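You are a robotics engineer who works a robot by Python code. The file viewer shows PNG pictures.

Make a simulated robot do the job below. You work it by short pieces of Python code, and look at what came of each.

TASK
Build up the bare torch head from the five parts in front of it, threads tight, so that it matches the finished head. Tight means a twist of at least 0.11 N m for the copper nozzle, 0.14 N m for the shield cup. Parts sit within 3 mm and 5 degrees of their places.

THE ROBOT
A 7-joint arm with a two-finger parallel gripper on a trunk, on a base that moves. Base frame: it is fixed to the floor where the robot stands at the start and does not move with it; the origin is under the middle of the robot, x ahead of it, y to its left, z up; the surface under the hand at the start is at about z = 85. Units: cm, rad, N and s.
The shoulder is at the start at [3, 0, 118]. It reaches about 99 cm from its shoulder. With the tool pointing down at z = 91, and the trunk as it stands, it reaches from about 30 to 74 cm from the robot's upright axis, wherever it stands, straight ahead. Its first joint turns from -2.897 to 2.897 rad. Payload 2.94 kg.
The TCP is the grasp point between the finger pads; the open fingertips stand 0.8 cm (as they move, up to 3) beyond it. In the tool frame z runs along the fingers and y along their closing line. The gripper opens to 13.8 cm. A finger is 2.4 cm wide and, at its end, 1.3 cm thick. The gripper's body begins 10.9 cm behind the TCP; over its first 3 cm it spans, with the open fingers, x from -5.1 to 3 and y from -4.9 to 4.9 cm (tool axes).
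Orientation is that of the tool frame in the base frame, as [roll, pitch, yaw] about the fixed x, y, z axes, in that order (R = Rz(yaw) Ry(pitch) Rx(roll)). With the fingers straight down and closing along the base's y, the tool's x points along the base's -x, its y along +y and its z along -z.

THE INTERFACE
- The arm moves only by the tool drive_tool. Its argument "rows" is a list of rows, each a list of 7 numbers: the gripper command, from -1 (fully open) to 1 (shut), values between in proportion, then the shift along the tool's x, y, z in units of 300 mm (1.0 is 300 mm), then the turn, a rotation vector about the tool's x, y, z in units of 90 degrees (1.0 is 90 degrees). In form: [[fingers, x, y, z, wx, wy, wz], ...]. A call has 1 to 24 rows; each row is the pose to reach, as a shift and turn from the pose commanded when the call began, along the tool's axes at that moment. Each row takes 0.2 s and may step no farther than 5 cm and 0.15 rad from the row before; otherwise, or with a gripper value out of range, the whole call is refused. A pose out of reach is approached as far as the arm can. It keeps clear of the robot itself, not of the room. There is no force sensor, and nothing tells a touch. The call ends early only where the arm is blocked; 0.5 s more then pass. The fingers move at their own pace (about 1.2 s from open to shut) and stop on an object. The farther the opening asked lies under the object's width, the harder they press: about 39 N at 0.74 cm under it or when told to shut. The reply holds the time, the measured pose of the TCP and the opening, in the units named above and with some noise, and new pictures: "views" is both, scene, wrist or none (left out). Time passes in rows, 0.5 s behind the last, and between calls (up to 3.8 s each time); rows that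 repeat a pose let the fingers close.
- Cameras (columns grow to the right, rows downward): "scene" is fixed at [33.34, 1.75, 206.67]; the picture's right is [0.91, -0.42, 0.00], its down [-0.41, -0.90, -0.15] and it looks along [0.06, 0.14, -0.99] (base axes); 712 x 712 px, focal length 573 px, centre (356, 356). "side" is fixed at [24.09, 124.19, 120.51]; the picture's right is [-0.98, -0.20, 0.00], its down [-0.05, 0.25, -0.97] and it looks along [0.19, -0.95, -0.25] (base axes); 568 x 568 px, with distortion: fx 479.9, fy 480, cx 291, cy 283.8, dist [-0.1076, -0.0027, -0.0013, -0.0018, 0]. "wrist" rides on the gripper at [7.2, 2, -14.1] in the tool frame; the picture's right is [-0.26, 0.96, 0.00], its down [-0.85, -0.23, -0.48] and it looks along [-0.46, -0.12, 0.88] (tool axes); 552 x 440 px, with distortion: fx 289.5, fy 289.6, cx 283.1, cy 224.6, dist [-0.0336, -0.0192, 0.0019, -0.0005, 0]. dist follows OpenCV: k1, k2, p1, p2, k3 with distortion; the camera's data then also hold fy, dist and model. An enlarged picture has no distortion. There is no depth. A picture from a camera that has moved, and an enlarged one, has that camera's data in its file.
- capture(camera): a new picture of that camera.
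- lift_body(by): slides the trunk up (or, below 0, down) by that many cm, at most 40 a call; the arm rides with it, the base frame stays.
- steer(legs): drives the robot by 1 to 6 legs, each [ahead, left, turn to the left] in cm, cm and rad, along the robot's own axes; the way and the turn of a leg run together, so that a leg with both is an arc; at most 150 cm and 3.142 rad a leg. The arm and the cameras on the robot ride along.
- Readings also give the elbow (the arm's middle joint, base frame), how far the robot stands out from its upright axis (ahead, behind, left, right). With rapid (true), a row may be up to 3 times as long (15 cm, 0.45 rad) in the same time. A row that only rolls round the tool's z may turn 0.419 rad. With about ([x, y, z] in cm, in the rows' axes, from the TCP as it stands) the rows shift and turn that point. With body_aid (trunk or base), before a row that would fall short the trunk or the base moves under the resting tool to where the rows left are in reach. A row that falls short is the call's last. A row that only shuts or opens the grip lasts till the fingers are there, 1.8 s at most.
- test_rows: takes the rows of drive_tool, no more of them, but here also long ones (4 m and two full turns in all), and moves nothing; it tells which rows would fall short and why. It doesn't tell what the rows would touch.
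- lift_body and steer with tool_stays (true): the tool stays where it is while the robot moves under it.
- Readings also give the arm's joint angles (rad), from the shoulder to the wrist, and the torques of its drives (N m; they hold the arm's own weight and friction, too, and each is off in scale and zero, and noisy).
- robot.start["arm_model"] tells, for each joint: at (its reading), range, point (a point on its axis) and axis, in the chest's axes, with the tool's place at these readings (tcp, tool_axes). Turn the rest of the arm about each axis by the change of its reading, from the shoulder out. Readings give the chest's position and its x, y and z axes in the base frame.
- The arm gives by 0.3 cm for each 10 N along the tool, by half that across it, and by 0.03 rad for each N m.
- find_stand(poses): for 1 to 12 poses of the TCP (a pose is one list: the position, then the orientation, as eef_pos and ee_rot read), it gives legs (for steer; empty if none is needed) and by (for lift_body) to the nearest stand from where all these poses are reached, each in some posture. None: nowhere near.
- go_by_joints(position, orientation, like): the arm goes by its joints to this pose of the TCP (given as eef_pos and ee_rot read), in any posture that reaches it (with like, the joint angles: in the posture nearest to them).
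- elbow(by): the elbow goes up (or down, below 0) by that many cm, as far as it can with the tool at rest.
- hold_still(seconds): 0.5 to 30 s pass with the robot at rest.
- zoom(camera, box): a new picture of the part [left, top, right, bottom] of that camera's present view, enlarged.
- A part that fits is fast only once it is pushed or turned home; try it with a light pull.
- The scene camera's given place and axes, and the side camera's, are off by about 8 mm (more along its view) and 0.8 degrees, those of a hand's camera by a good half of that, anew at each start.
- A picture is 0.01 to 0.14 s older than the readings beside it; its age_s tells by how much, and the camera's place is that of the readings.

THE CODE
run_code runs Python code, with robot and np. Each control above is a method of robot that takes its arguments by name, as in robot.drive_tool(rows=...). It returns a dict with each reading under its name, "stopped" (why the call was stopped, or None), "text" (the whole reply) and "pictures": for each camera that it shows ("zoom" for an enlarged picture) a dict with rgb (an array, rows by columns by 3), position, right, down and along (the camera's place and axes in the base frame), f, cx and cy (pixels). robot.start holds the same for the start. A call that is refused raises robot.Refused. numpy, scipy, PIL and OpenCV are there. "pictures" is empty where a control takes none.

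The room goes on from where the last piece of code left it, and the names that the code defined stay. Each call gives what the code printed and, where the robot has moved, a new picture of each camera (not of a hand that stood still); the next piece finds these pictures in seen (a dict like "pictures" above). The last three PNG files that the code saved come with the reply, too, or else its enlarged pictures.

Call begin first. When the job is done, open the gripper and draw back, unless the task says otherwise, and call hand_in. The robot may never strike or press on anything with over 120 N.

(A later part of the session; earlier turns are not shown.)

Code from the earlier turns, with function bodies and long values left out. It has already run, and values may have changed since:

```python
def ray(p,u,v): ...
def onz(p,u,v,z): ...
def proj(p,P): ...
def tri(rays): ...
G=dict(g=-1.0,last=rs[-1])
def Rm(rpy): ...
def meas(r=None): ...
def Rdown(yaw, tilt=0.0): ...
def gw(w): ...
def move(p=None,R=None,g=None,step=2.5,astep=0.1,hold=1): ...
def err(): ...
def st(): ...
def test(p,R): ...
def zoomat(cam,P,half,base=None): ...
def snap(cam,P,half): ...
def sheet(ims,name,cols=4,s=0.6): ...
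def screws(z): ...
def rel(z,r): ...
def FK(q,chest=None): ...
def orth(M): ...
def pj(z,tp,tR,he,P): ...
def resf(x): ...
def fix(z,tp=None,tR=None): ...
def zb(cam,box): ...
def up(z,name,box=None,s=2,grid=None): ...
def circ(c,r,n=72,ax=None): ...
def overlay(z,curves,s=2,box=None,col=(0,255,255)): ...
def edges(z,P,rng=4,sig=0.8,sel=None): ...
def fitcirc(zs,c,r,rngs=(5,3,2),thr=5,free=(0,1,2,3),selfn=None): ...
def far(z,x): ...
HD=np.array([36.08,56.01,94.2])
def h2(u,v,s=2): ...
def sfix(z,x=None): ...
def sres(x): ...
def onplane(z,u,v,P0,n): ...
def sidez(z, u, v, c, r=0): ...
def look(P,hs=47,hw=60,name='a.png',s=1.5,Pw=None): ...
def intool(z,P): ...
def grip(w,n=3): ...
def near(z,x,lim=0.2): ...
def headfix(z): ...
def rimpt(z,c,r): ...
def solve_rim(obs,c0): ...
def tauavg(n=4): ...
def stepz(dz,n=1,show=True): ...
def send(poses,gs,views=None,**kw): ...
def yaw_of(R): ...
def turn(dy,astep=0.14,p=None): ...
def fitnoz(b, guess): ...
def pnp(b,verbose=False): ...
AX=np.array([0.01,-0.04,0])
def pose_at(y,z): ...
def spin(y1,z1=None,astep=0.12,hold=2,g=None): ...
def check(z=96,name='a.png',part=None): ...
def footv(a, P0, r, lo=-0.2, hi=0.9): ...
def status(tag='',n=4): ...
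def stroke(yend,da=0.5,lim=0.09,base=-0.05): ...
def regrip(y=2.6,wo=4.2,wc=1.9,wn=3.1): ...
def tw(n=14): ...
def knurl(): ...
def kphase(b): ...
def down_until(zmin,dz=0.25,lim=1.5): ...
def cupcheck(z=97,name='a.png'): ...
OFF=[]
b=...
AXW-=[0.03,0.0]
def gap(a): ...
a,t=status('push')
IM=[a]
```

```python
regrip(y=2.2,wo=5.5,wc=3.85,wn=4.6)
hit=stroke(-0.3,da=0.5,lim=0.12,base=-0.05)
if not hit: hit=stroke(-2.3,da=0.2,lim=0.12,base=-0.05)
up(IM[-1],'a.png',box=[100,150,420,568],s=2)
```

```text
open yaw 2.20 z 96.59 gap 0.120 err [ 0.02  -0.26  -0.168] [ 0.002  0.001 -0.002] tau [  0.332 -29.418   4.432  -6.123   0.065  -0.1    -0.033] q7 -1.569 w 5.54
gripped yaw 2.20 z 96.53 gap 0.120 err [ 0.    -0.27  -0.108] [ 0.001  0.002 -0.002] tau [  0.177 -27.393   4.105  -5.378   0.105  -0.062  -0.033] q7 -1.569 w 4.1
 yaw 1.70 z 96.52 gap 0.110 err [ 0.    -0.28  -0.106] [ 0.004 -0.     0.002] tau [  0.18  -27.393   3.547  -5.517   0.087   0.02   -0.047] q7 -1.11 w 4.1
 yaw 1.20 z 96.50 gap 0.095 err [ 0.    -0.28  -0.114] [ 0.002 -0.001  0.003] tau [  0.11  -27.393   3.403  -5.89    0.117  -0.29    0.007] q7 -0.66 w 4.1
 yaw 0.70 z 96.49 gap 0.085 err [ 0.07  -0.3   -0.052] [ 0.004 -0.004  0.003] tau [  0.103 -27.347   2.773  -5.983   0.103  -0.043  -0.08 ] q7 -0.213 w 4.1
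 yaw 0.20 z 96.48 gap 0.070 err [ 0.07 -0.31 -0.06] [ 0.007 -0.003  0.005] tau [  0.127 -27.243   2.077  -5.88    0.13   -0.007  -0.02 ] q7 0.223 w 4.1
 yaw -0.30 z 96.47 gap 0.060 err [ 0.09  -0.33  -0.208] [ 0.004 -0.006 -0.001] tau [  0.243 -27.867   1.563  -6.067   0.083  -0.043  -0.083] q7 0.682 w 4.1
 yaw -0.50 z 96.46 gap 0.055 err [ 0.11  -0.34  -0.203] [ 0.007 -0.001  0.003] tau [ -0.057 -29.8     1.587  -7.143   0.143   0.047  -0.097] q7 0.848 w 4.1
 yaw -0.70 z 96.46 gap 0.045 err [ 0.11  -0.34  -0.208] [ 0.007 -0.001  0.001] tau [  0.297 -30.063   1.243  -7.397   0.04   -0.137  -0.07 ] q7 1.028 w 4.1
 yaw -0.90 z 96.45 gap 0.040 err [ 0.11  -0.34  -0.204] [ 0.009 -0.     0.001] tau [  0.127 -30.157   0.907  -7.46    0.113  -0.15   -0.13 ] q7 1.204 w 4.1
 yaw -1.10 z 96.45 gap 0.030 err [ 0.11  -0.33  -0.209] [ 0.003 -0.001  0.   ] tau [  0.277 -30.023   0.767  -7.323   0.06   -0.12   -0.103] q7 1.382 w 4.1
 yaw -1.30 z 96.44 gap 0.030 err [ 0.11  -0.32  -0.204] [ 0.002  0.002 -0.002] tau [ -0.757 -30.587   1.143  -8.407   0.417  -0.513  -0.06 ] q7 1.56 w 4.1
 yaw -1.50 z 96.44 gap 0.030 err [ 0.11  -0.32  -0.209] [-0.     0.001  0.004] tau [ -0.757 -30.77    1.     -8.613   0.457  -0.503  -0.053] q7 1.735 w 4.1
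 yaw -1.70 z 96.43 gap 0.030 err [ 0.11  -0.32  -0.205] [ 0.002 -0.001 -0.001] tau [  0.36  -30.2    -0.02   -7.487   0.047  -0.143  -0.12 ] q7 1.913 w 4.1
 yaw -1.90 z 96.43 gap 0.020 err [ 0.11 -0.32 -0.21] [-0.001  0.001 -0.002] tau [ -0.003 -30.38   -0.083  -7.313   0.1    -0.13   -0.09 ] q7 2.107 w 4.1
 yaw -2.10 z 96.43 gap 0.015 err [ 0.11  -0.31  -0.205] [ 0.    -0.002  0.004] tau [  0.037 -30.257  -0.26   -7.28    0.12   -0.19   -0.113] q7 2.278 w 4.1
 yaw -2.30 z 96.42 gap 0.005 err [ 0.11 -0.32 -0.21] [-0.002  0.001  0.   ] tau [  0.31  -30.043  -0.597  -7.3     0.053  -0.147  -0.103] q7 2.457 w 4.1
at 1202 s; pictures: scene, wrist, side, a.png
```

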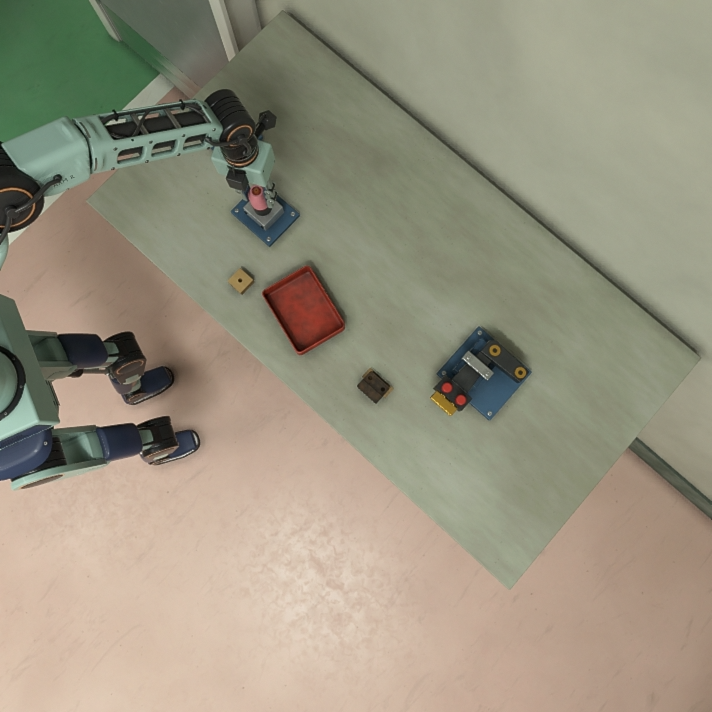

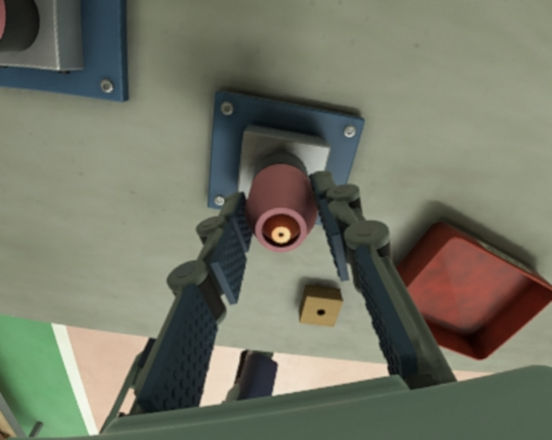

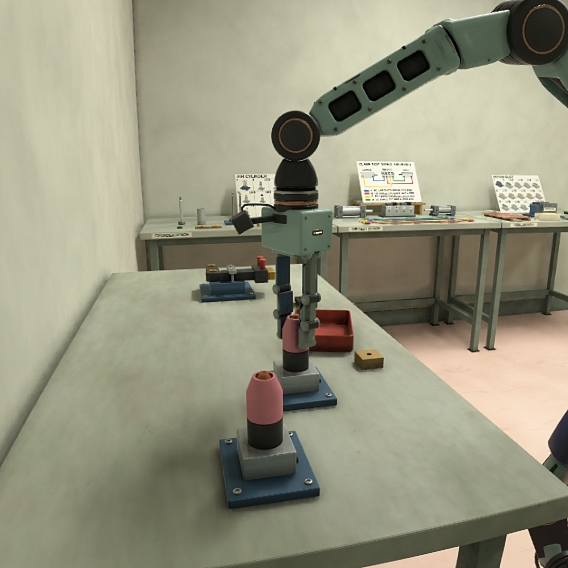

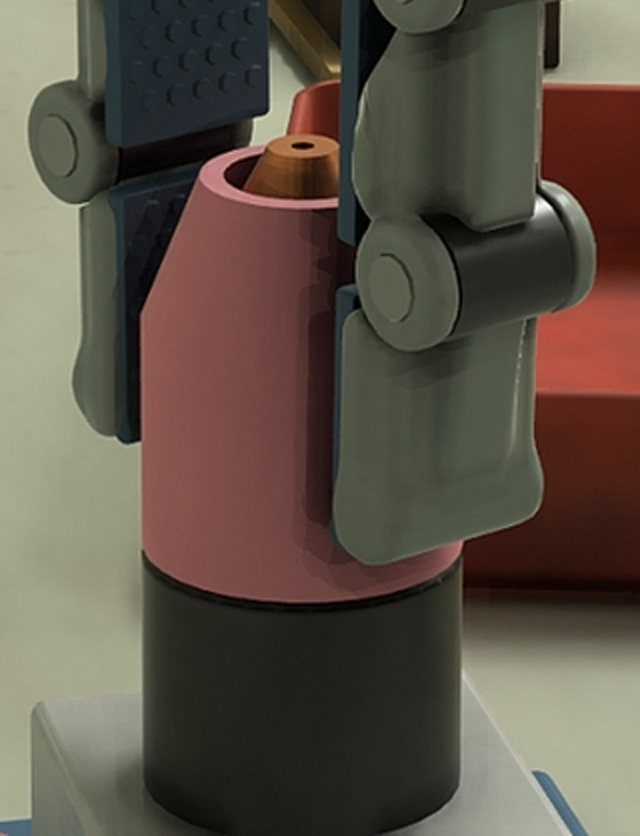

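```python
regrip(y=1.6,wo=5.5,wc=3.72,wn=4.6)
base=tw(10)[0];print('base',base)
for k in range(40):
    r=spin(G['yaw']-0.08,G['p'][2]-0.0015,hold=0);t1=r['joint torques'][6];m=tw(6)
    print('yaw %.2f'%G['yaw'],'first',t1,'tau7 %.3f +- %.3f'%m,G['last']['gripper_width'],err()[1])
    if m[0]>0.2: break
a,t=status();up(a,'a.png',box=[100,150,420,568],s=2)
```

```text
open yaw 1.60 z 96.48 gap 0.005 err [-0.01 -0.22 -0.15] [0.001 0.004 0.002] tau [  0.095 -29.393   3.965  -6.462   0.068  -0.117  -0.045] q7 -1.016 w 5.55
gripped yaw 1.60 z 96.42 gap 0.005 err [ 0.1  -0.17 -0.1 ] [0.001 0.004 0.002] tau [  0.137 -27.572   3.568  -5.463   0.095  -0.033  -0.065] q7 -1.016 w 3.97
base -0.067
yaw 1.52 first 0.0 tau7 -0.078 +- 0.008 3.96 [0.003 0.002 0.008]
yaw 1.44 first 0.06 tau7 -0.092 +- 0.014 3.96 [0.003 0.001 0.003]
yaw 1.36 first -0.05 tau7 -0.035 +- 0.007 3.96 [0.003 0.001 0.008]
yaw 1.28 first -0.03 tau7 -0.080 +- 0.011 3.96 [0.004 0.    0.005]
yaw 1.20 first 0.05 tau7 -0.055 +- 0.011 3.96 [0.004 0.    0.002]
yaw 1.12 first 0.04 tau7 0.007 +- 0.012 3.96 [ 0.003 -0.001  0.009]
yaw 1.04 first 0.15 tau7 0.117 +- 0.007 3.96 [0.003 0.    0.005]
yaw 0.96 first 0.22 tau7 0.102 +- 0.010 3.96 [ 0.006 -0.001  0.008]
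yaw 0.88 first 0.23 tau7 -0.025 +- 0.010 3.96 [ 0.005 -0.002  0.005]
yaw 0.80 first 0.32 tau7 0.165 +- 0.011 3.96 [ 0.006 -0.001  0.009]
yaw 0.72 first 0.3 tau7 0.222 +- 0.013 3.96 [ 0.003 -0.003  0.01 ]
 yaw 0.72 z 96.40 gap -0.010 err [ 0.1   -0.19  -0.124] [ 0.003 -0.003  0.01 ] tau [  0.427 -29.737   2.805  -7.07    0.162  -0.125   0.182] q7 -0.236 w 3.96
at 1273 s; pictures: scene, wrist, side, a.png
```

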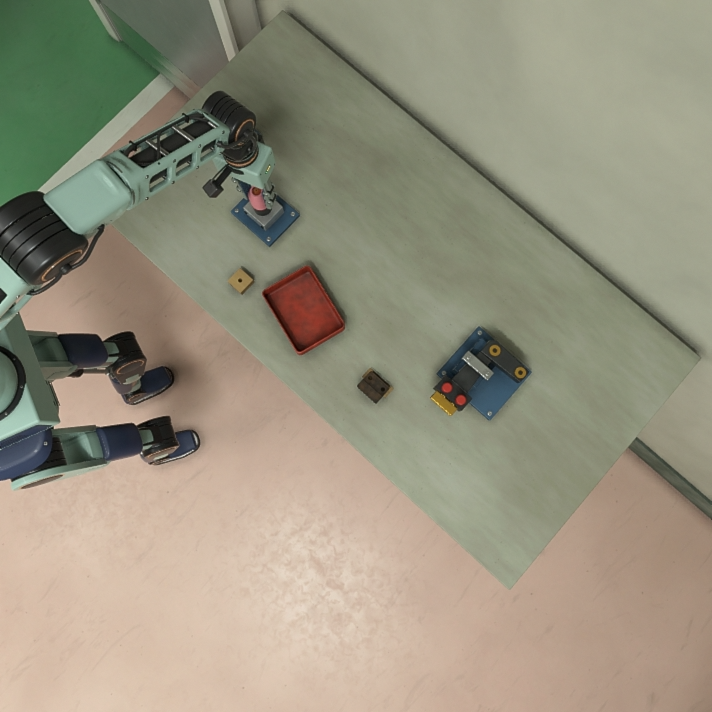

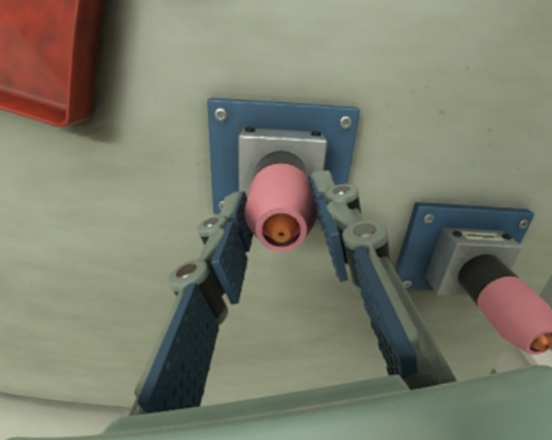

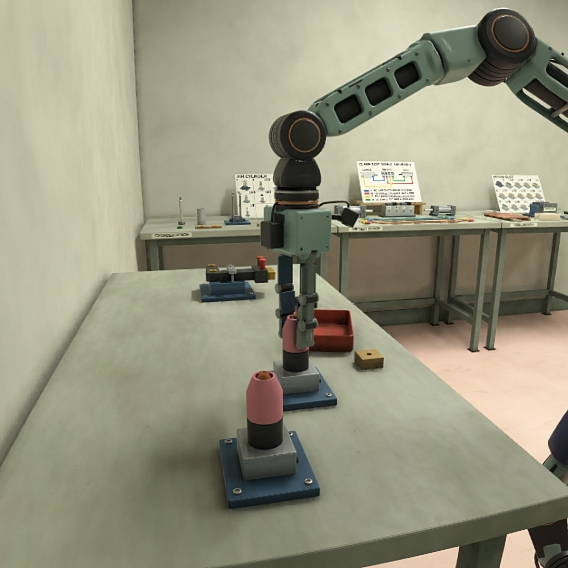

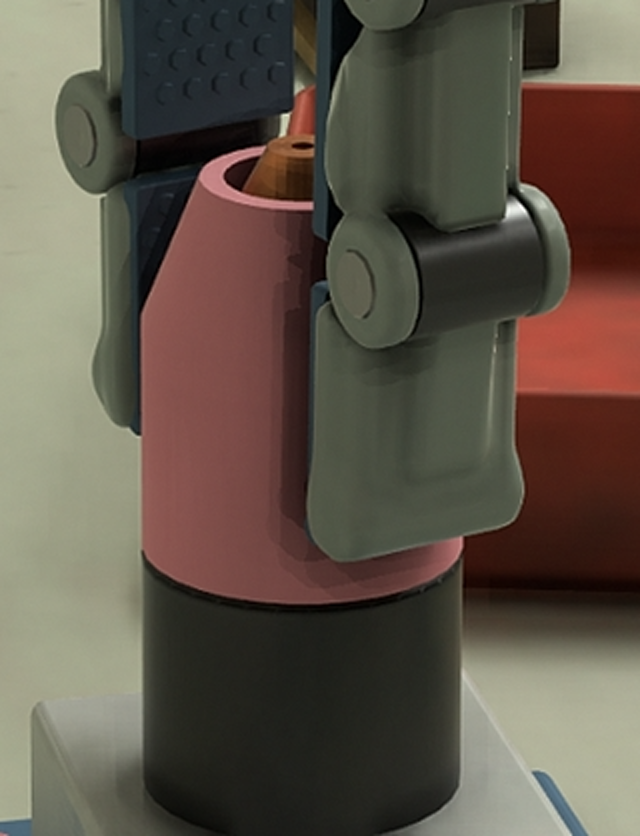

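```python
print('held',tw(10))
grip(6.5,4);print('free',tw(10))
spin(G['yaw'],104)
move([33,64,112],Rdown(0.41),g=-1,hold=3);st()
V=fix(snap('wrist',[36.1,66,95],170))
move([22,52,116],Rdown(0.3),hold=3);st()
A=sfix(snap('side',[36.08,56.01,94],47));B=sfix(snap('side',[36.1,76.8,94],47))
sheet([A['rgb'],B['rgb']],'a.png',cols=2,s=1.5);up(V,'b.png',s=1.8)
def prof(a,c):
    zs,val=footv(a,np.r_[c[:2],92.35],2.05,lo=-0.2,hi=0.56);f=val[:,0]-val[:,1];g_=f[:-8]-f[8:];foot=92.35+zs[g_.argmax()+4]
    o=fitcirc([a],[c[0],c[1],97.18],1.0,rngs=(5,3,2),free=(0,2),selfn=lambda z,x:near(z,x,-0.2))[0]
    t=fitcirc([a],[o[0],c[1],97.62],0.14,rngs=(3,2),free=(0,2))[0]
    return round(foot,3),o[:3],t[:3]
print('built   : cup foot, cup top, nozzle tip',prof(A,HD));print('finished: cup foot, cup top, nozzle tip',prof(B,[36.14,76.78]))
```

```text
held (np.float64(0.16099999999999998), np.float64(0.010530906893520615))
free (np.float64(-0.05), np.float64(0.007071067811865474))
t 1291.1 pos [33.03, 63.75, 111.77] rot [3.138, 0.004, -2.734] w 13.81 
  err [ 0.03 -0.25 -0.23] [ 0.005 -0.002 -0.002] 
  q [-0.213, 0.766, 0.386, 1.047, -0.267, 1.368, 0.143] tau [0.7, -28.14, 2.54, -7.78, 0.1, -0.16, -0.11] base [-26.59, 39.07, -0.002] trunk [-41.0, 4.4]
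t 1293.7 pos [22.09, 51.88, 115.84] rot [3.138, 0.002, -2.837] w 13.81 
  err [ 0.09 -0.12 -0.16] [ 0.004 -0.001  0.005] 
  q [0.073, 0.311, 0.428, 1.655, -0.131, 1.204, 0.079] tau [-0.06, -18.85, 1.46, -8.4, 0.0, -0.05, -0.02] base [-26.59, 39.07, -0.002] trunk [-41.0, 4.4]
built   : cup foot, cup top, nozzle tip (np.float64(92.33), array([36.067, 56.01 , 97.234]), array([36.067, 56.01 , 97.633]))
finished: cup foot, cup top, nozzle tip (np.float64(92.32), array([36.165, 76.78 , 97.19 ]), array([36.163, 76.78 , 97.587]))
at 1295 s; pictures: scene, wrist, side, a.png, b.png
```

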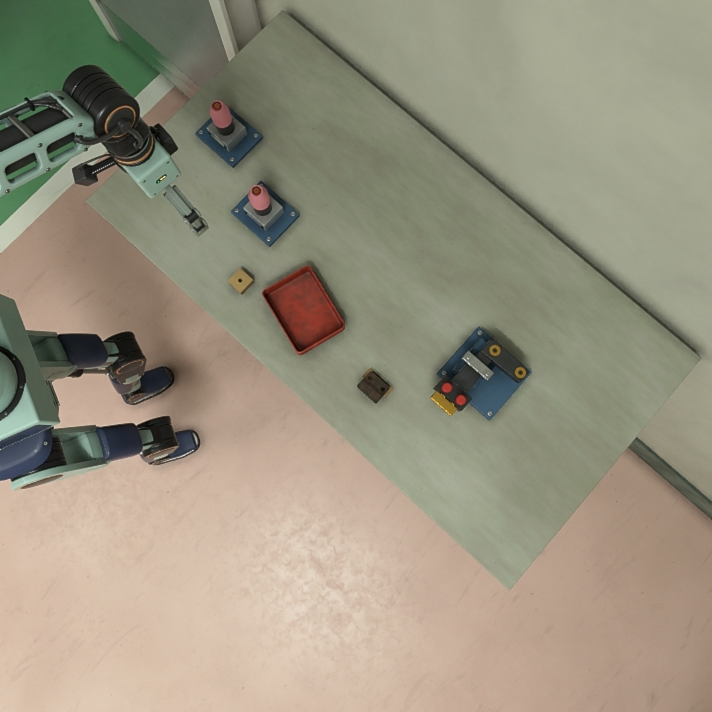

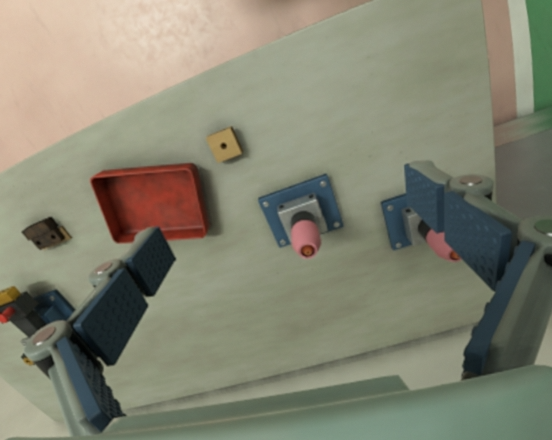

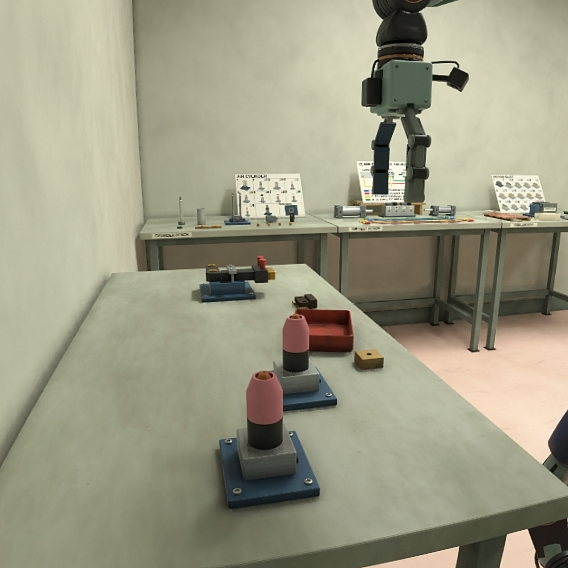

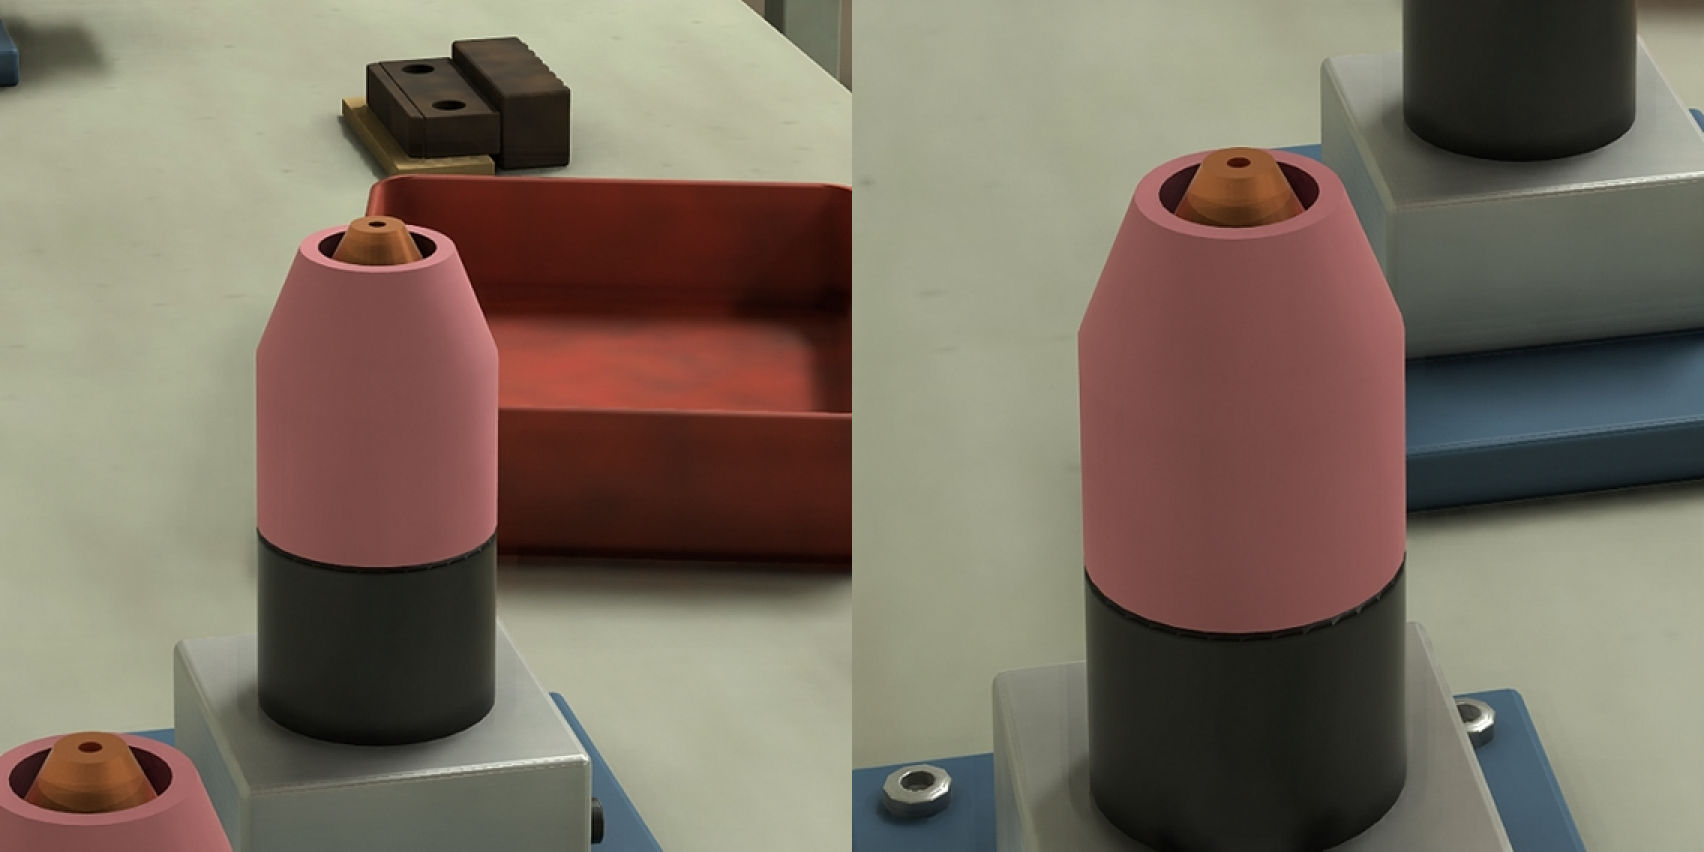

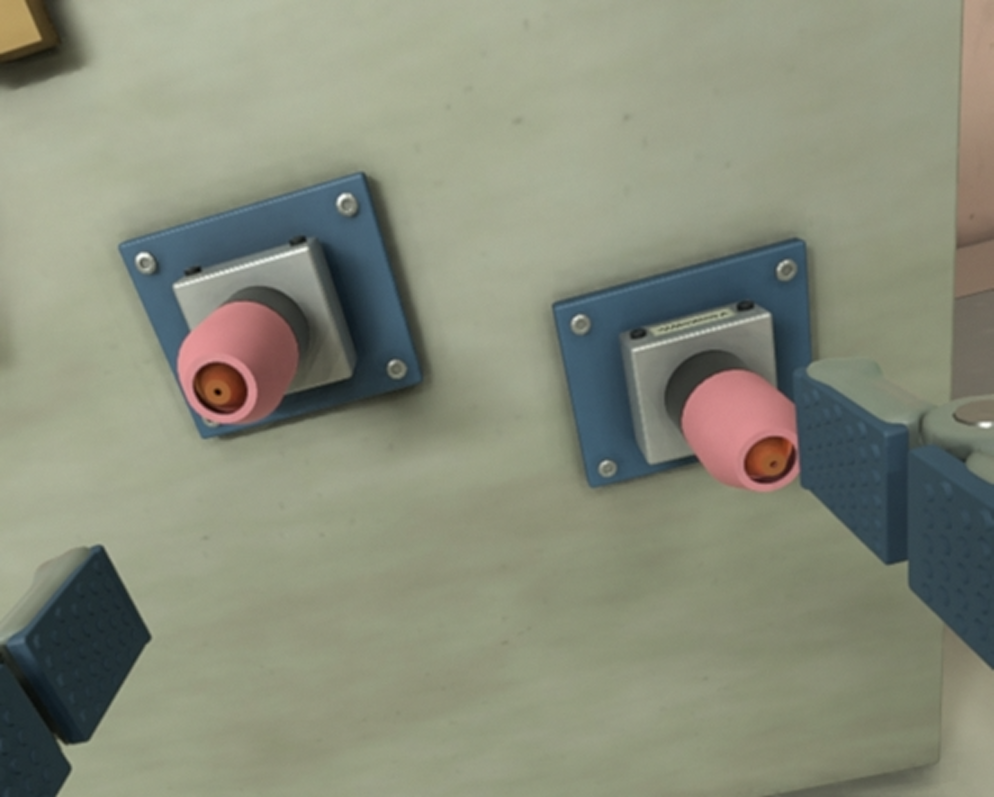

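Request:
hand_in()

```text
Handed in.
```

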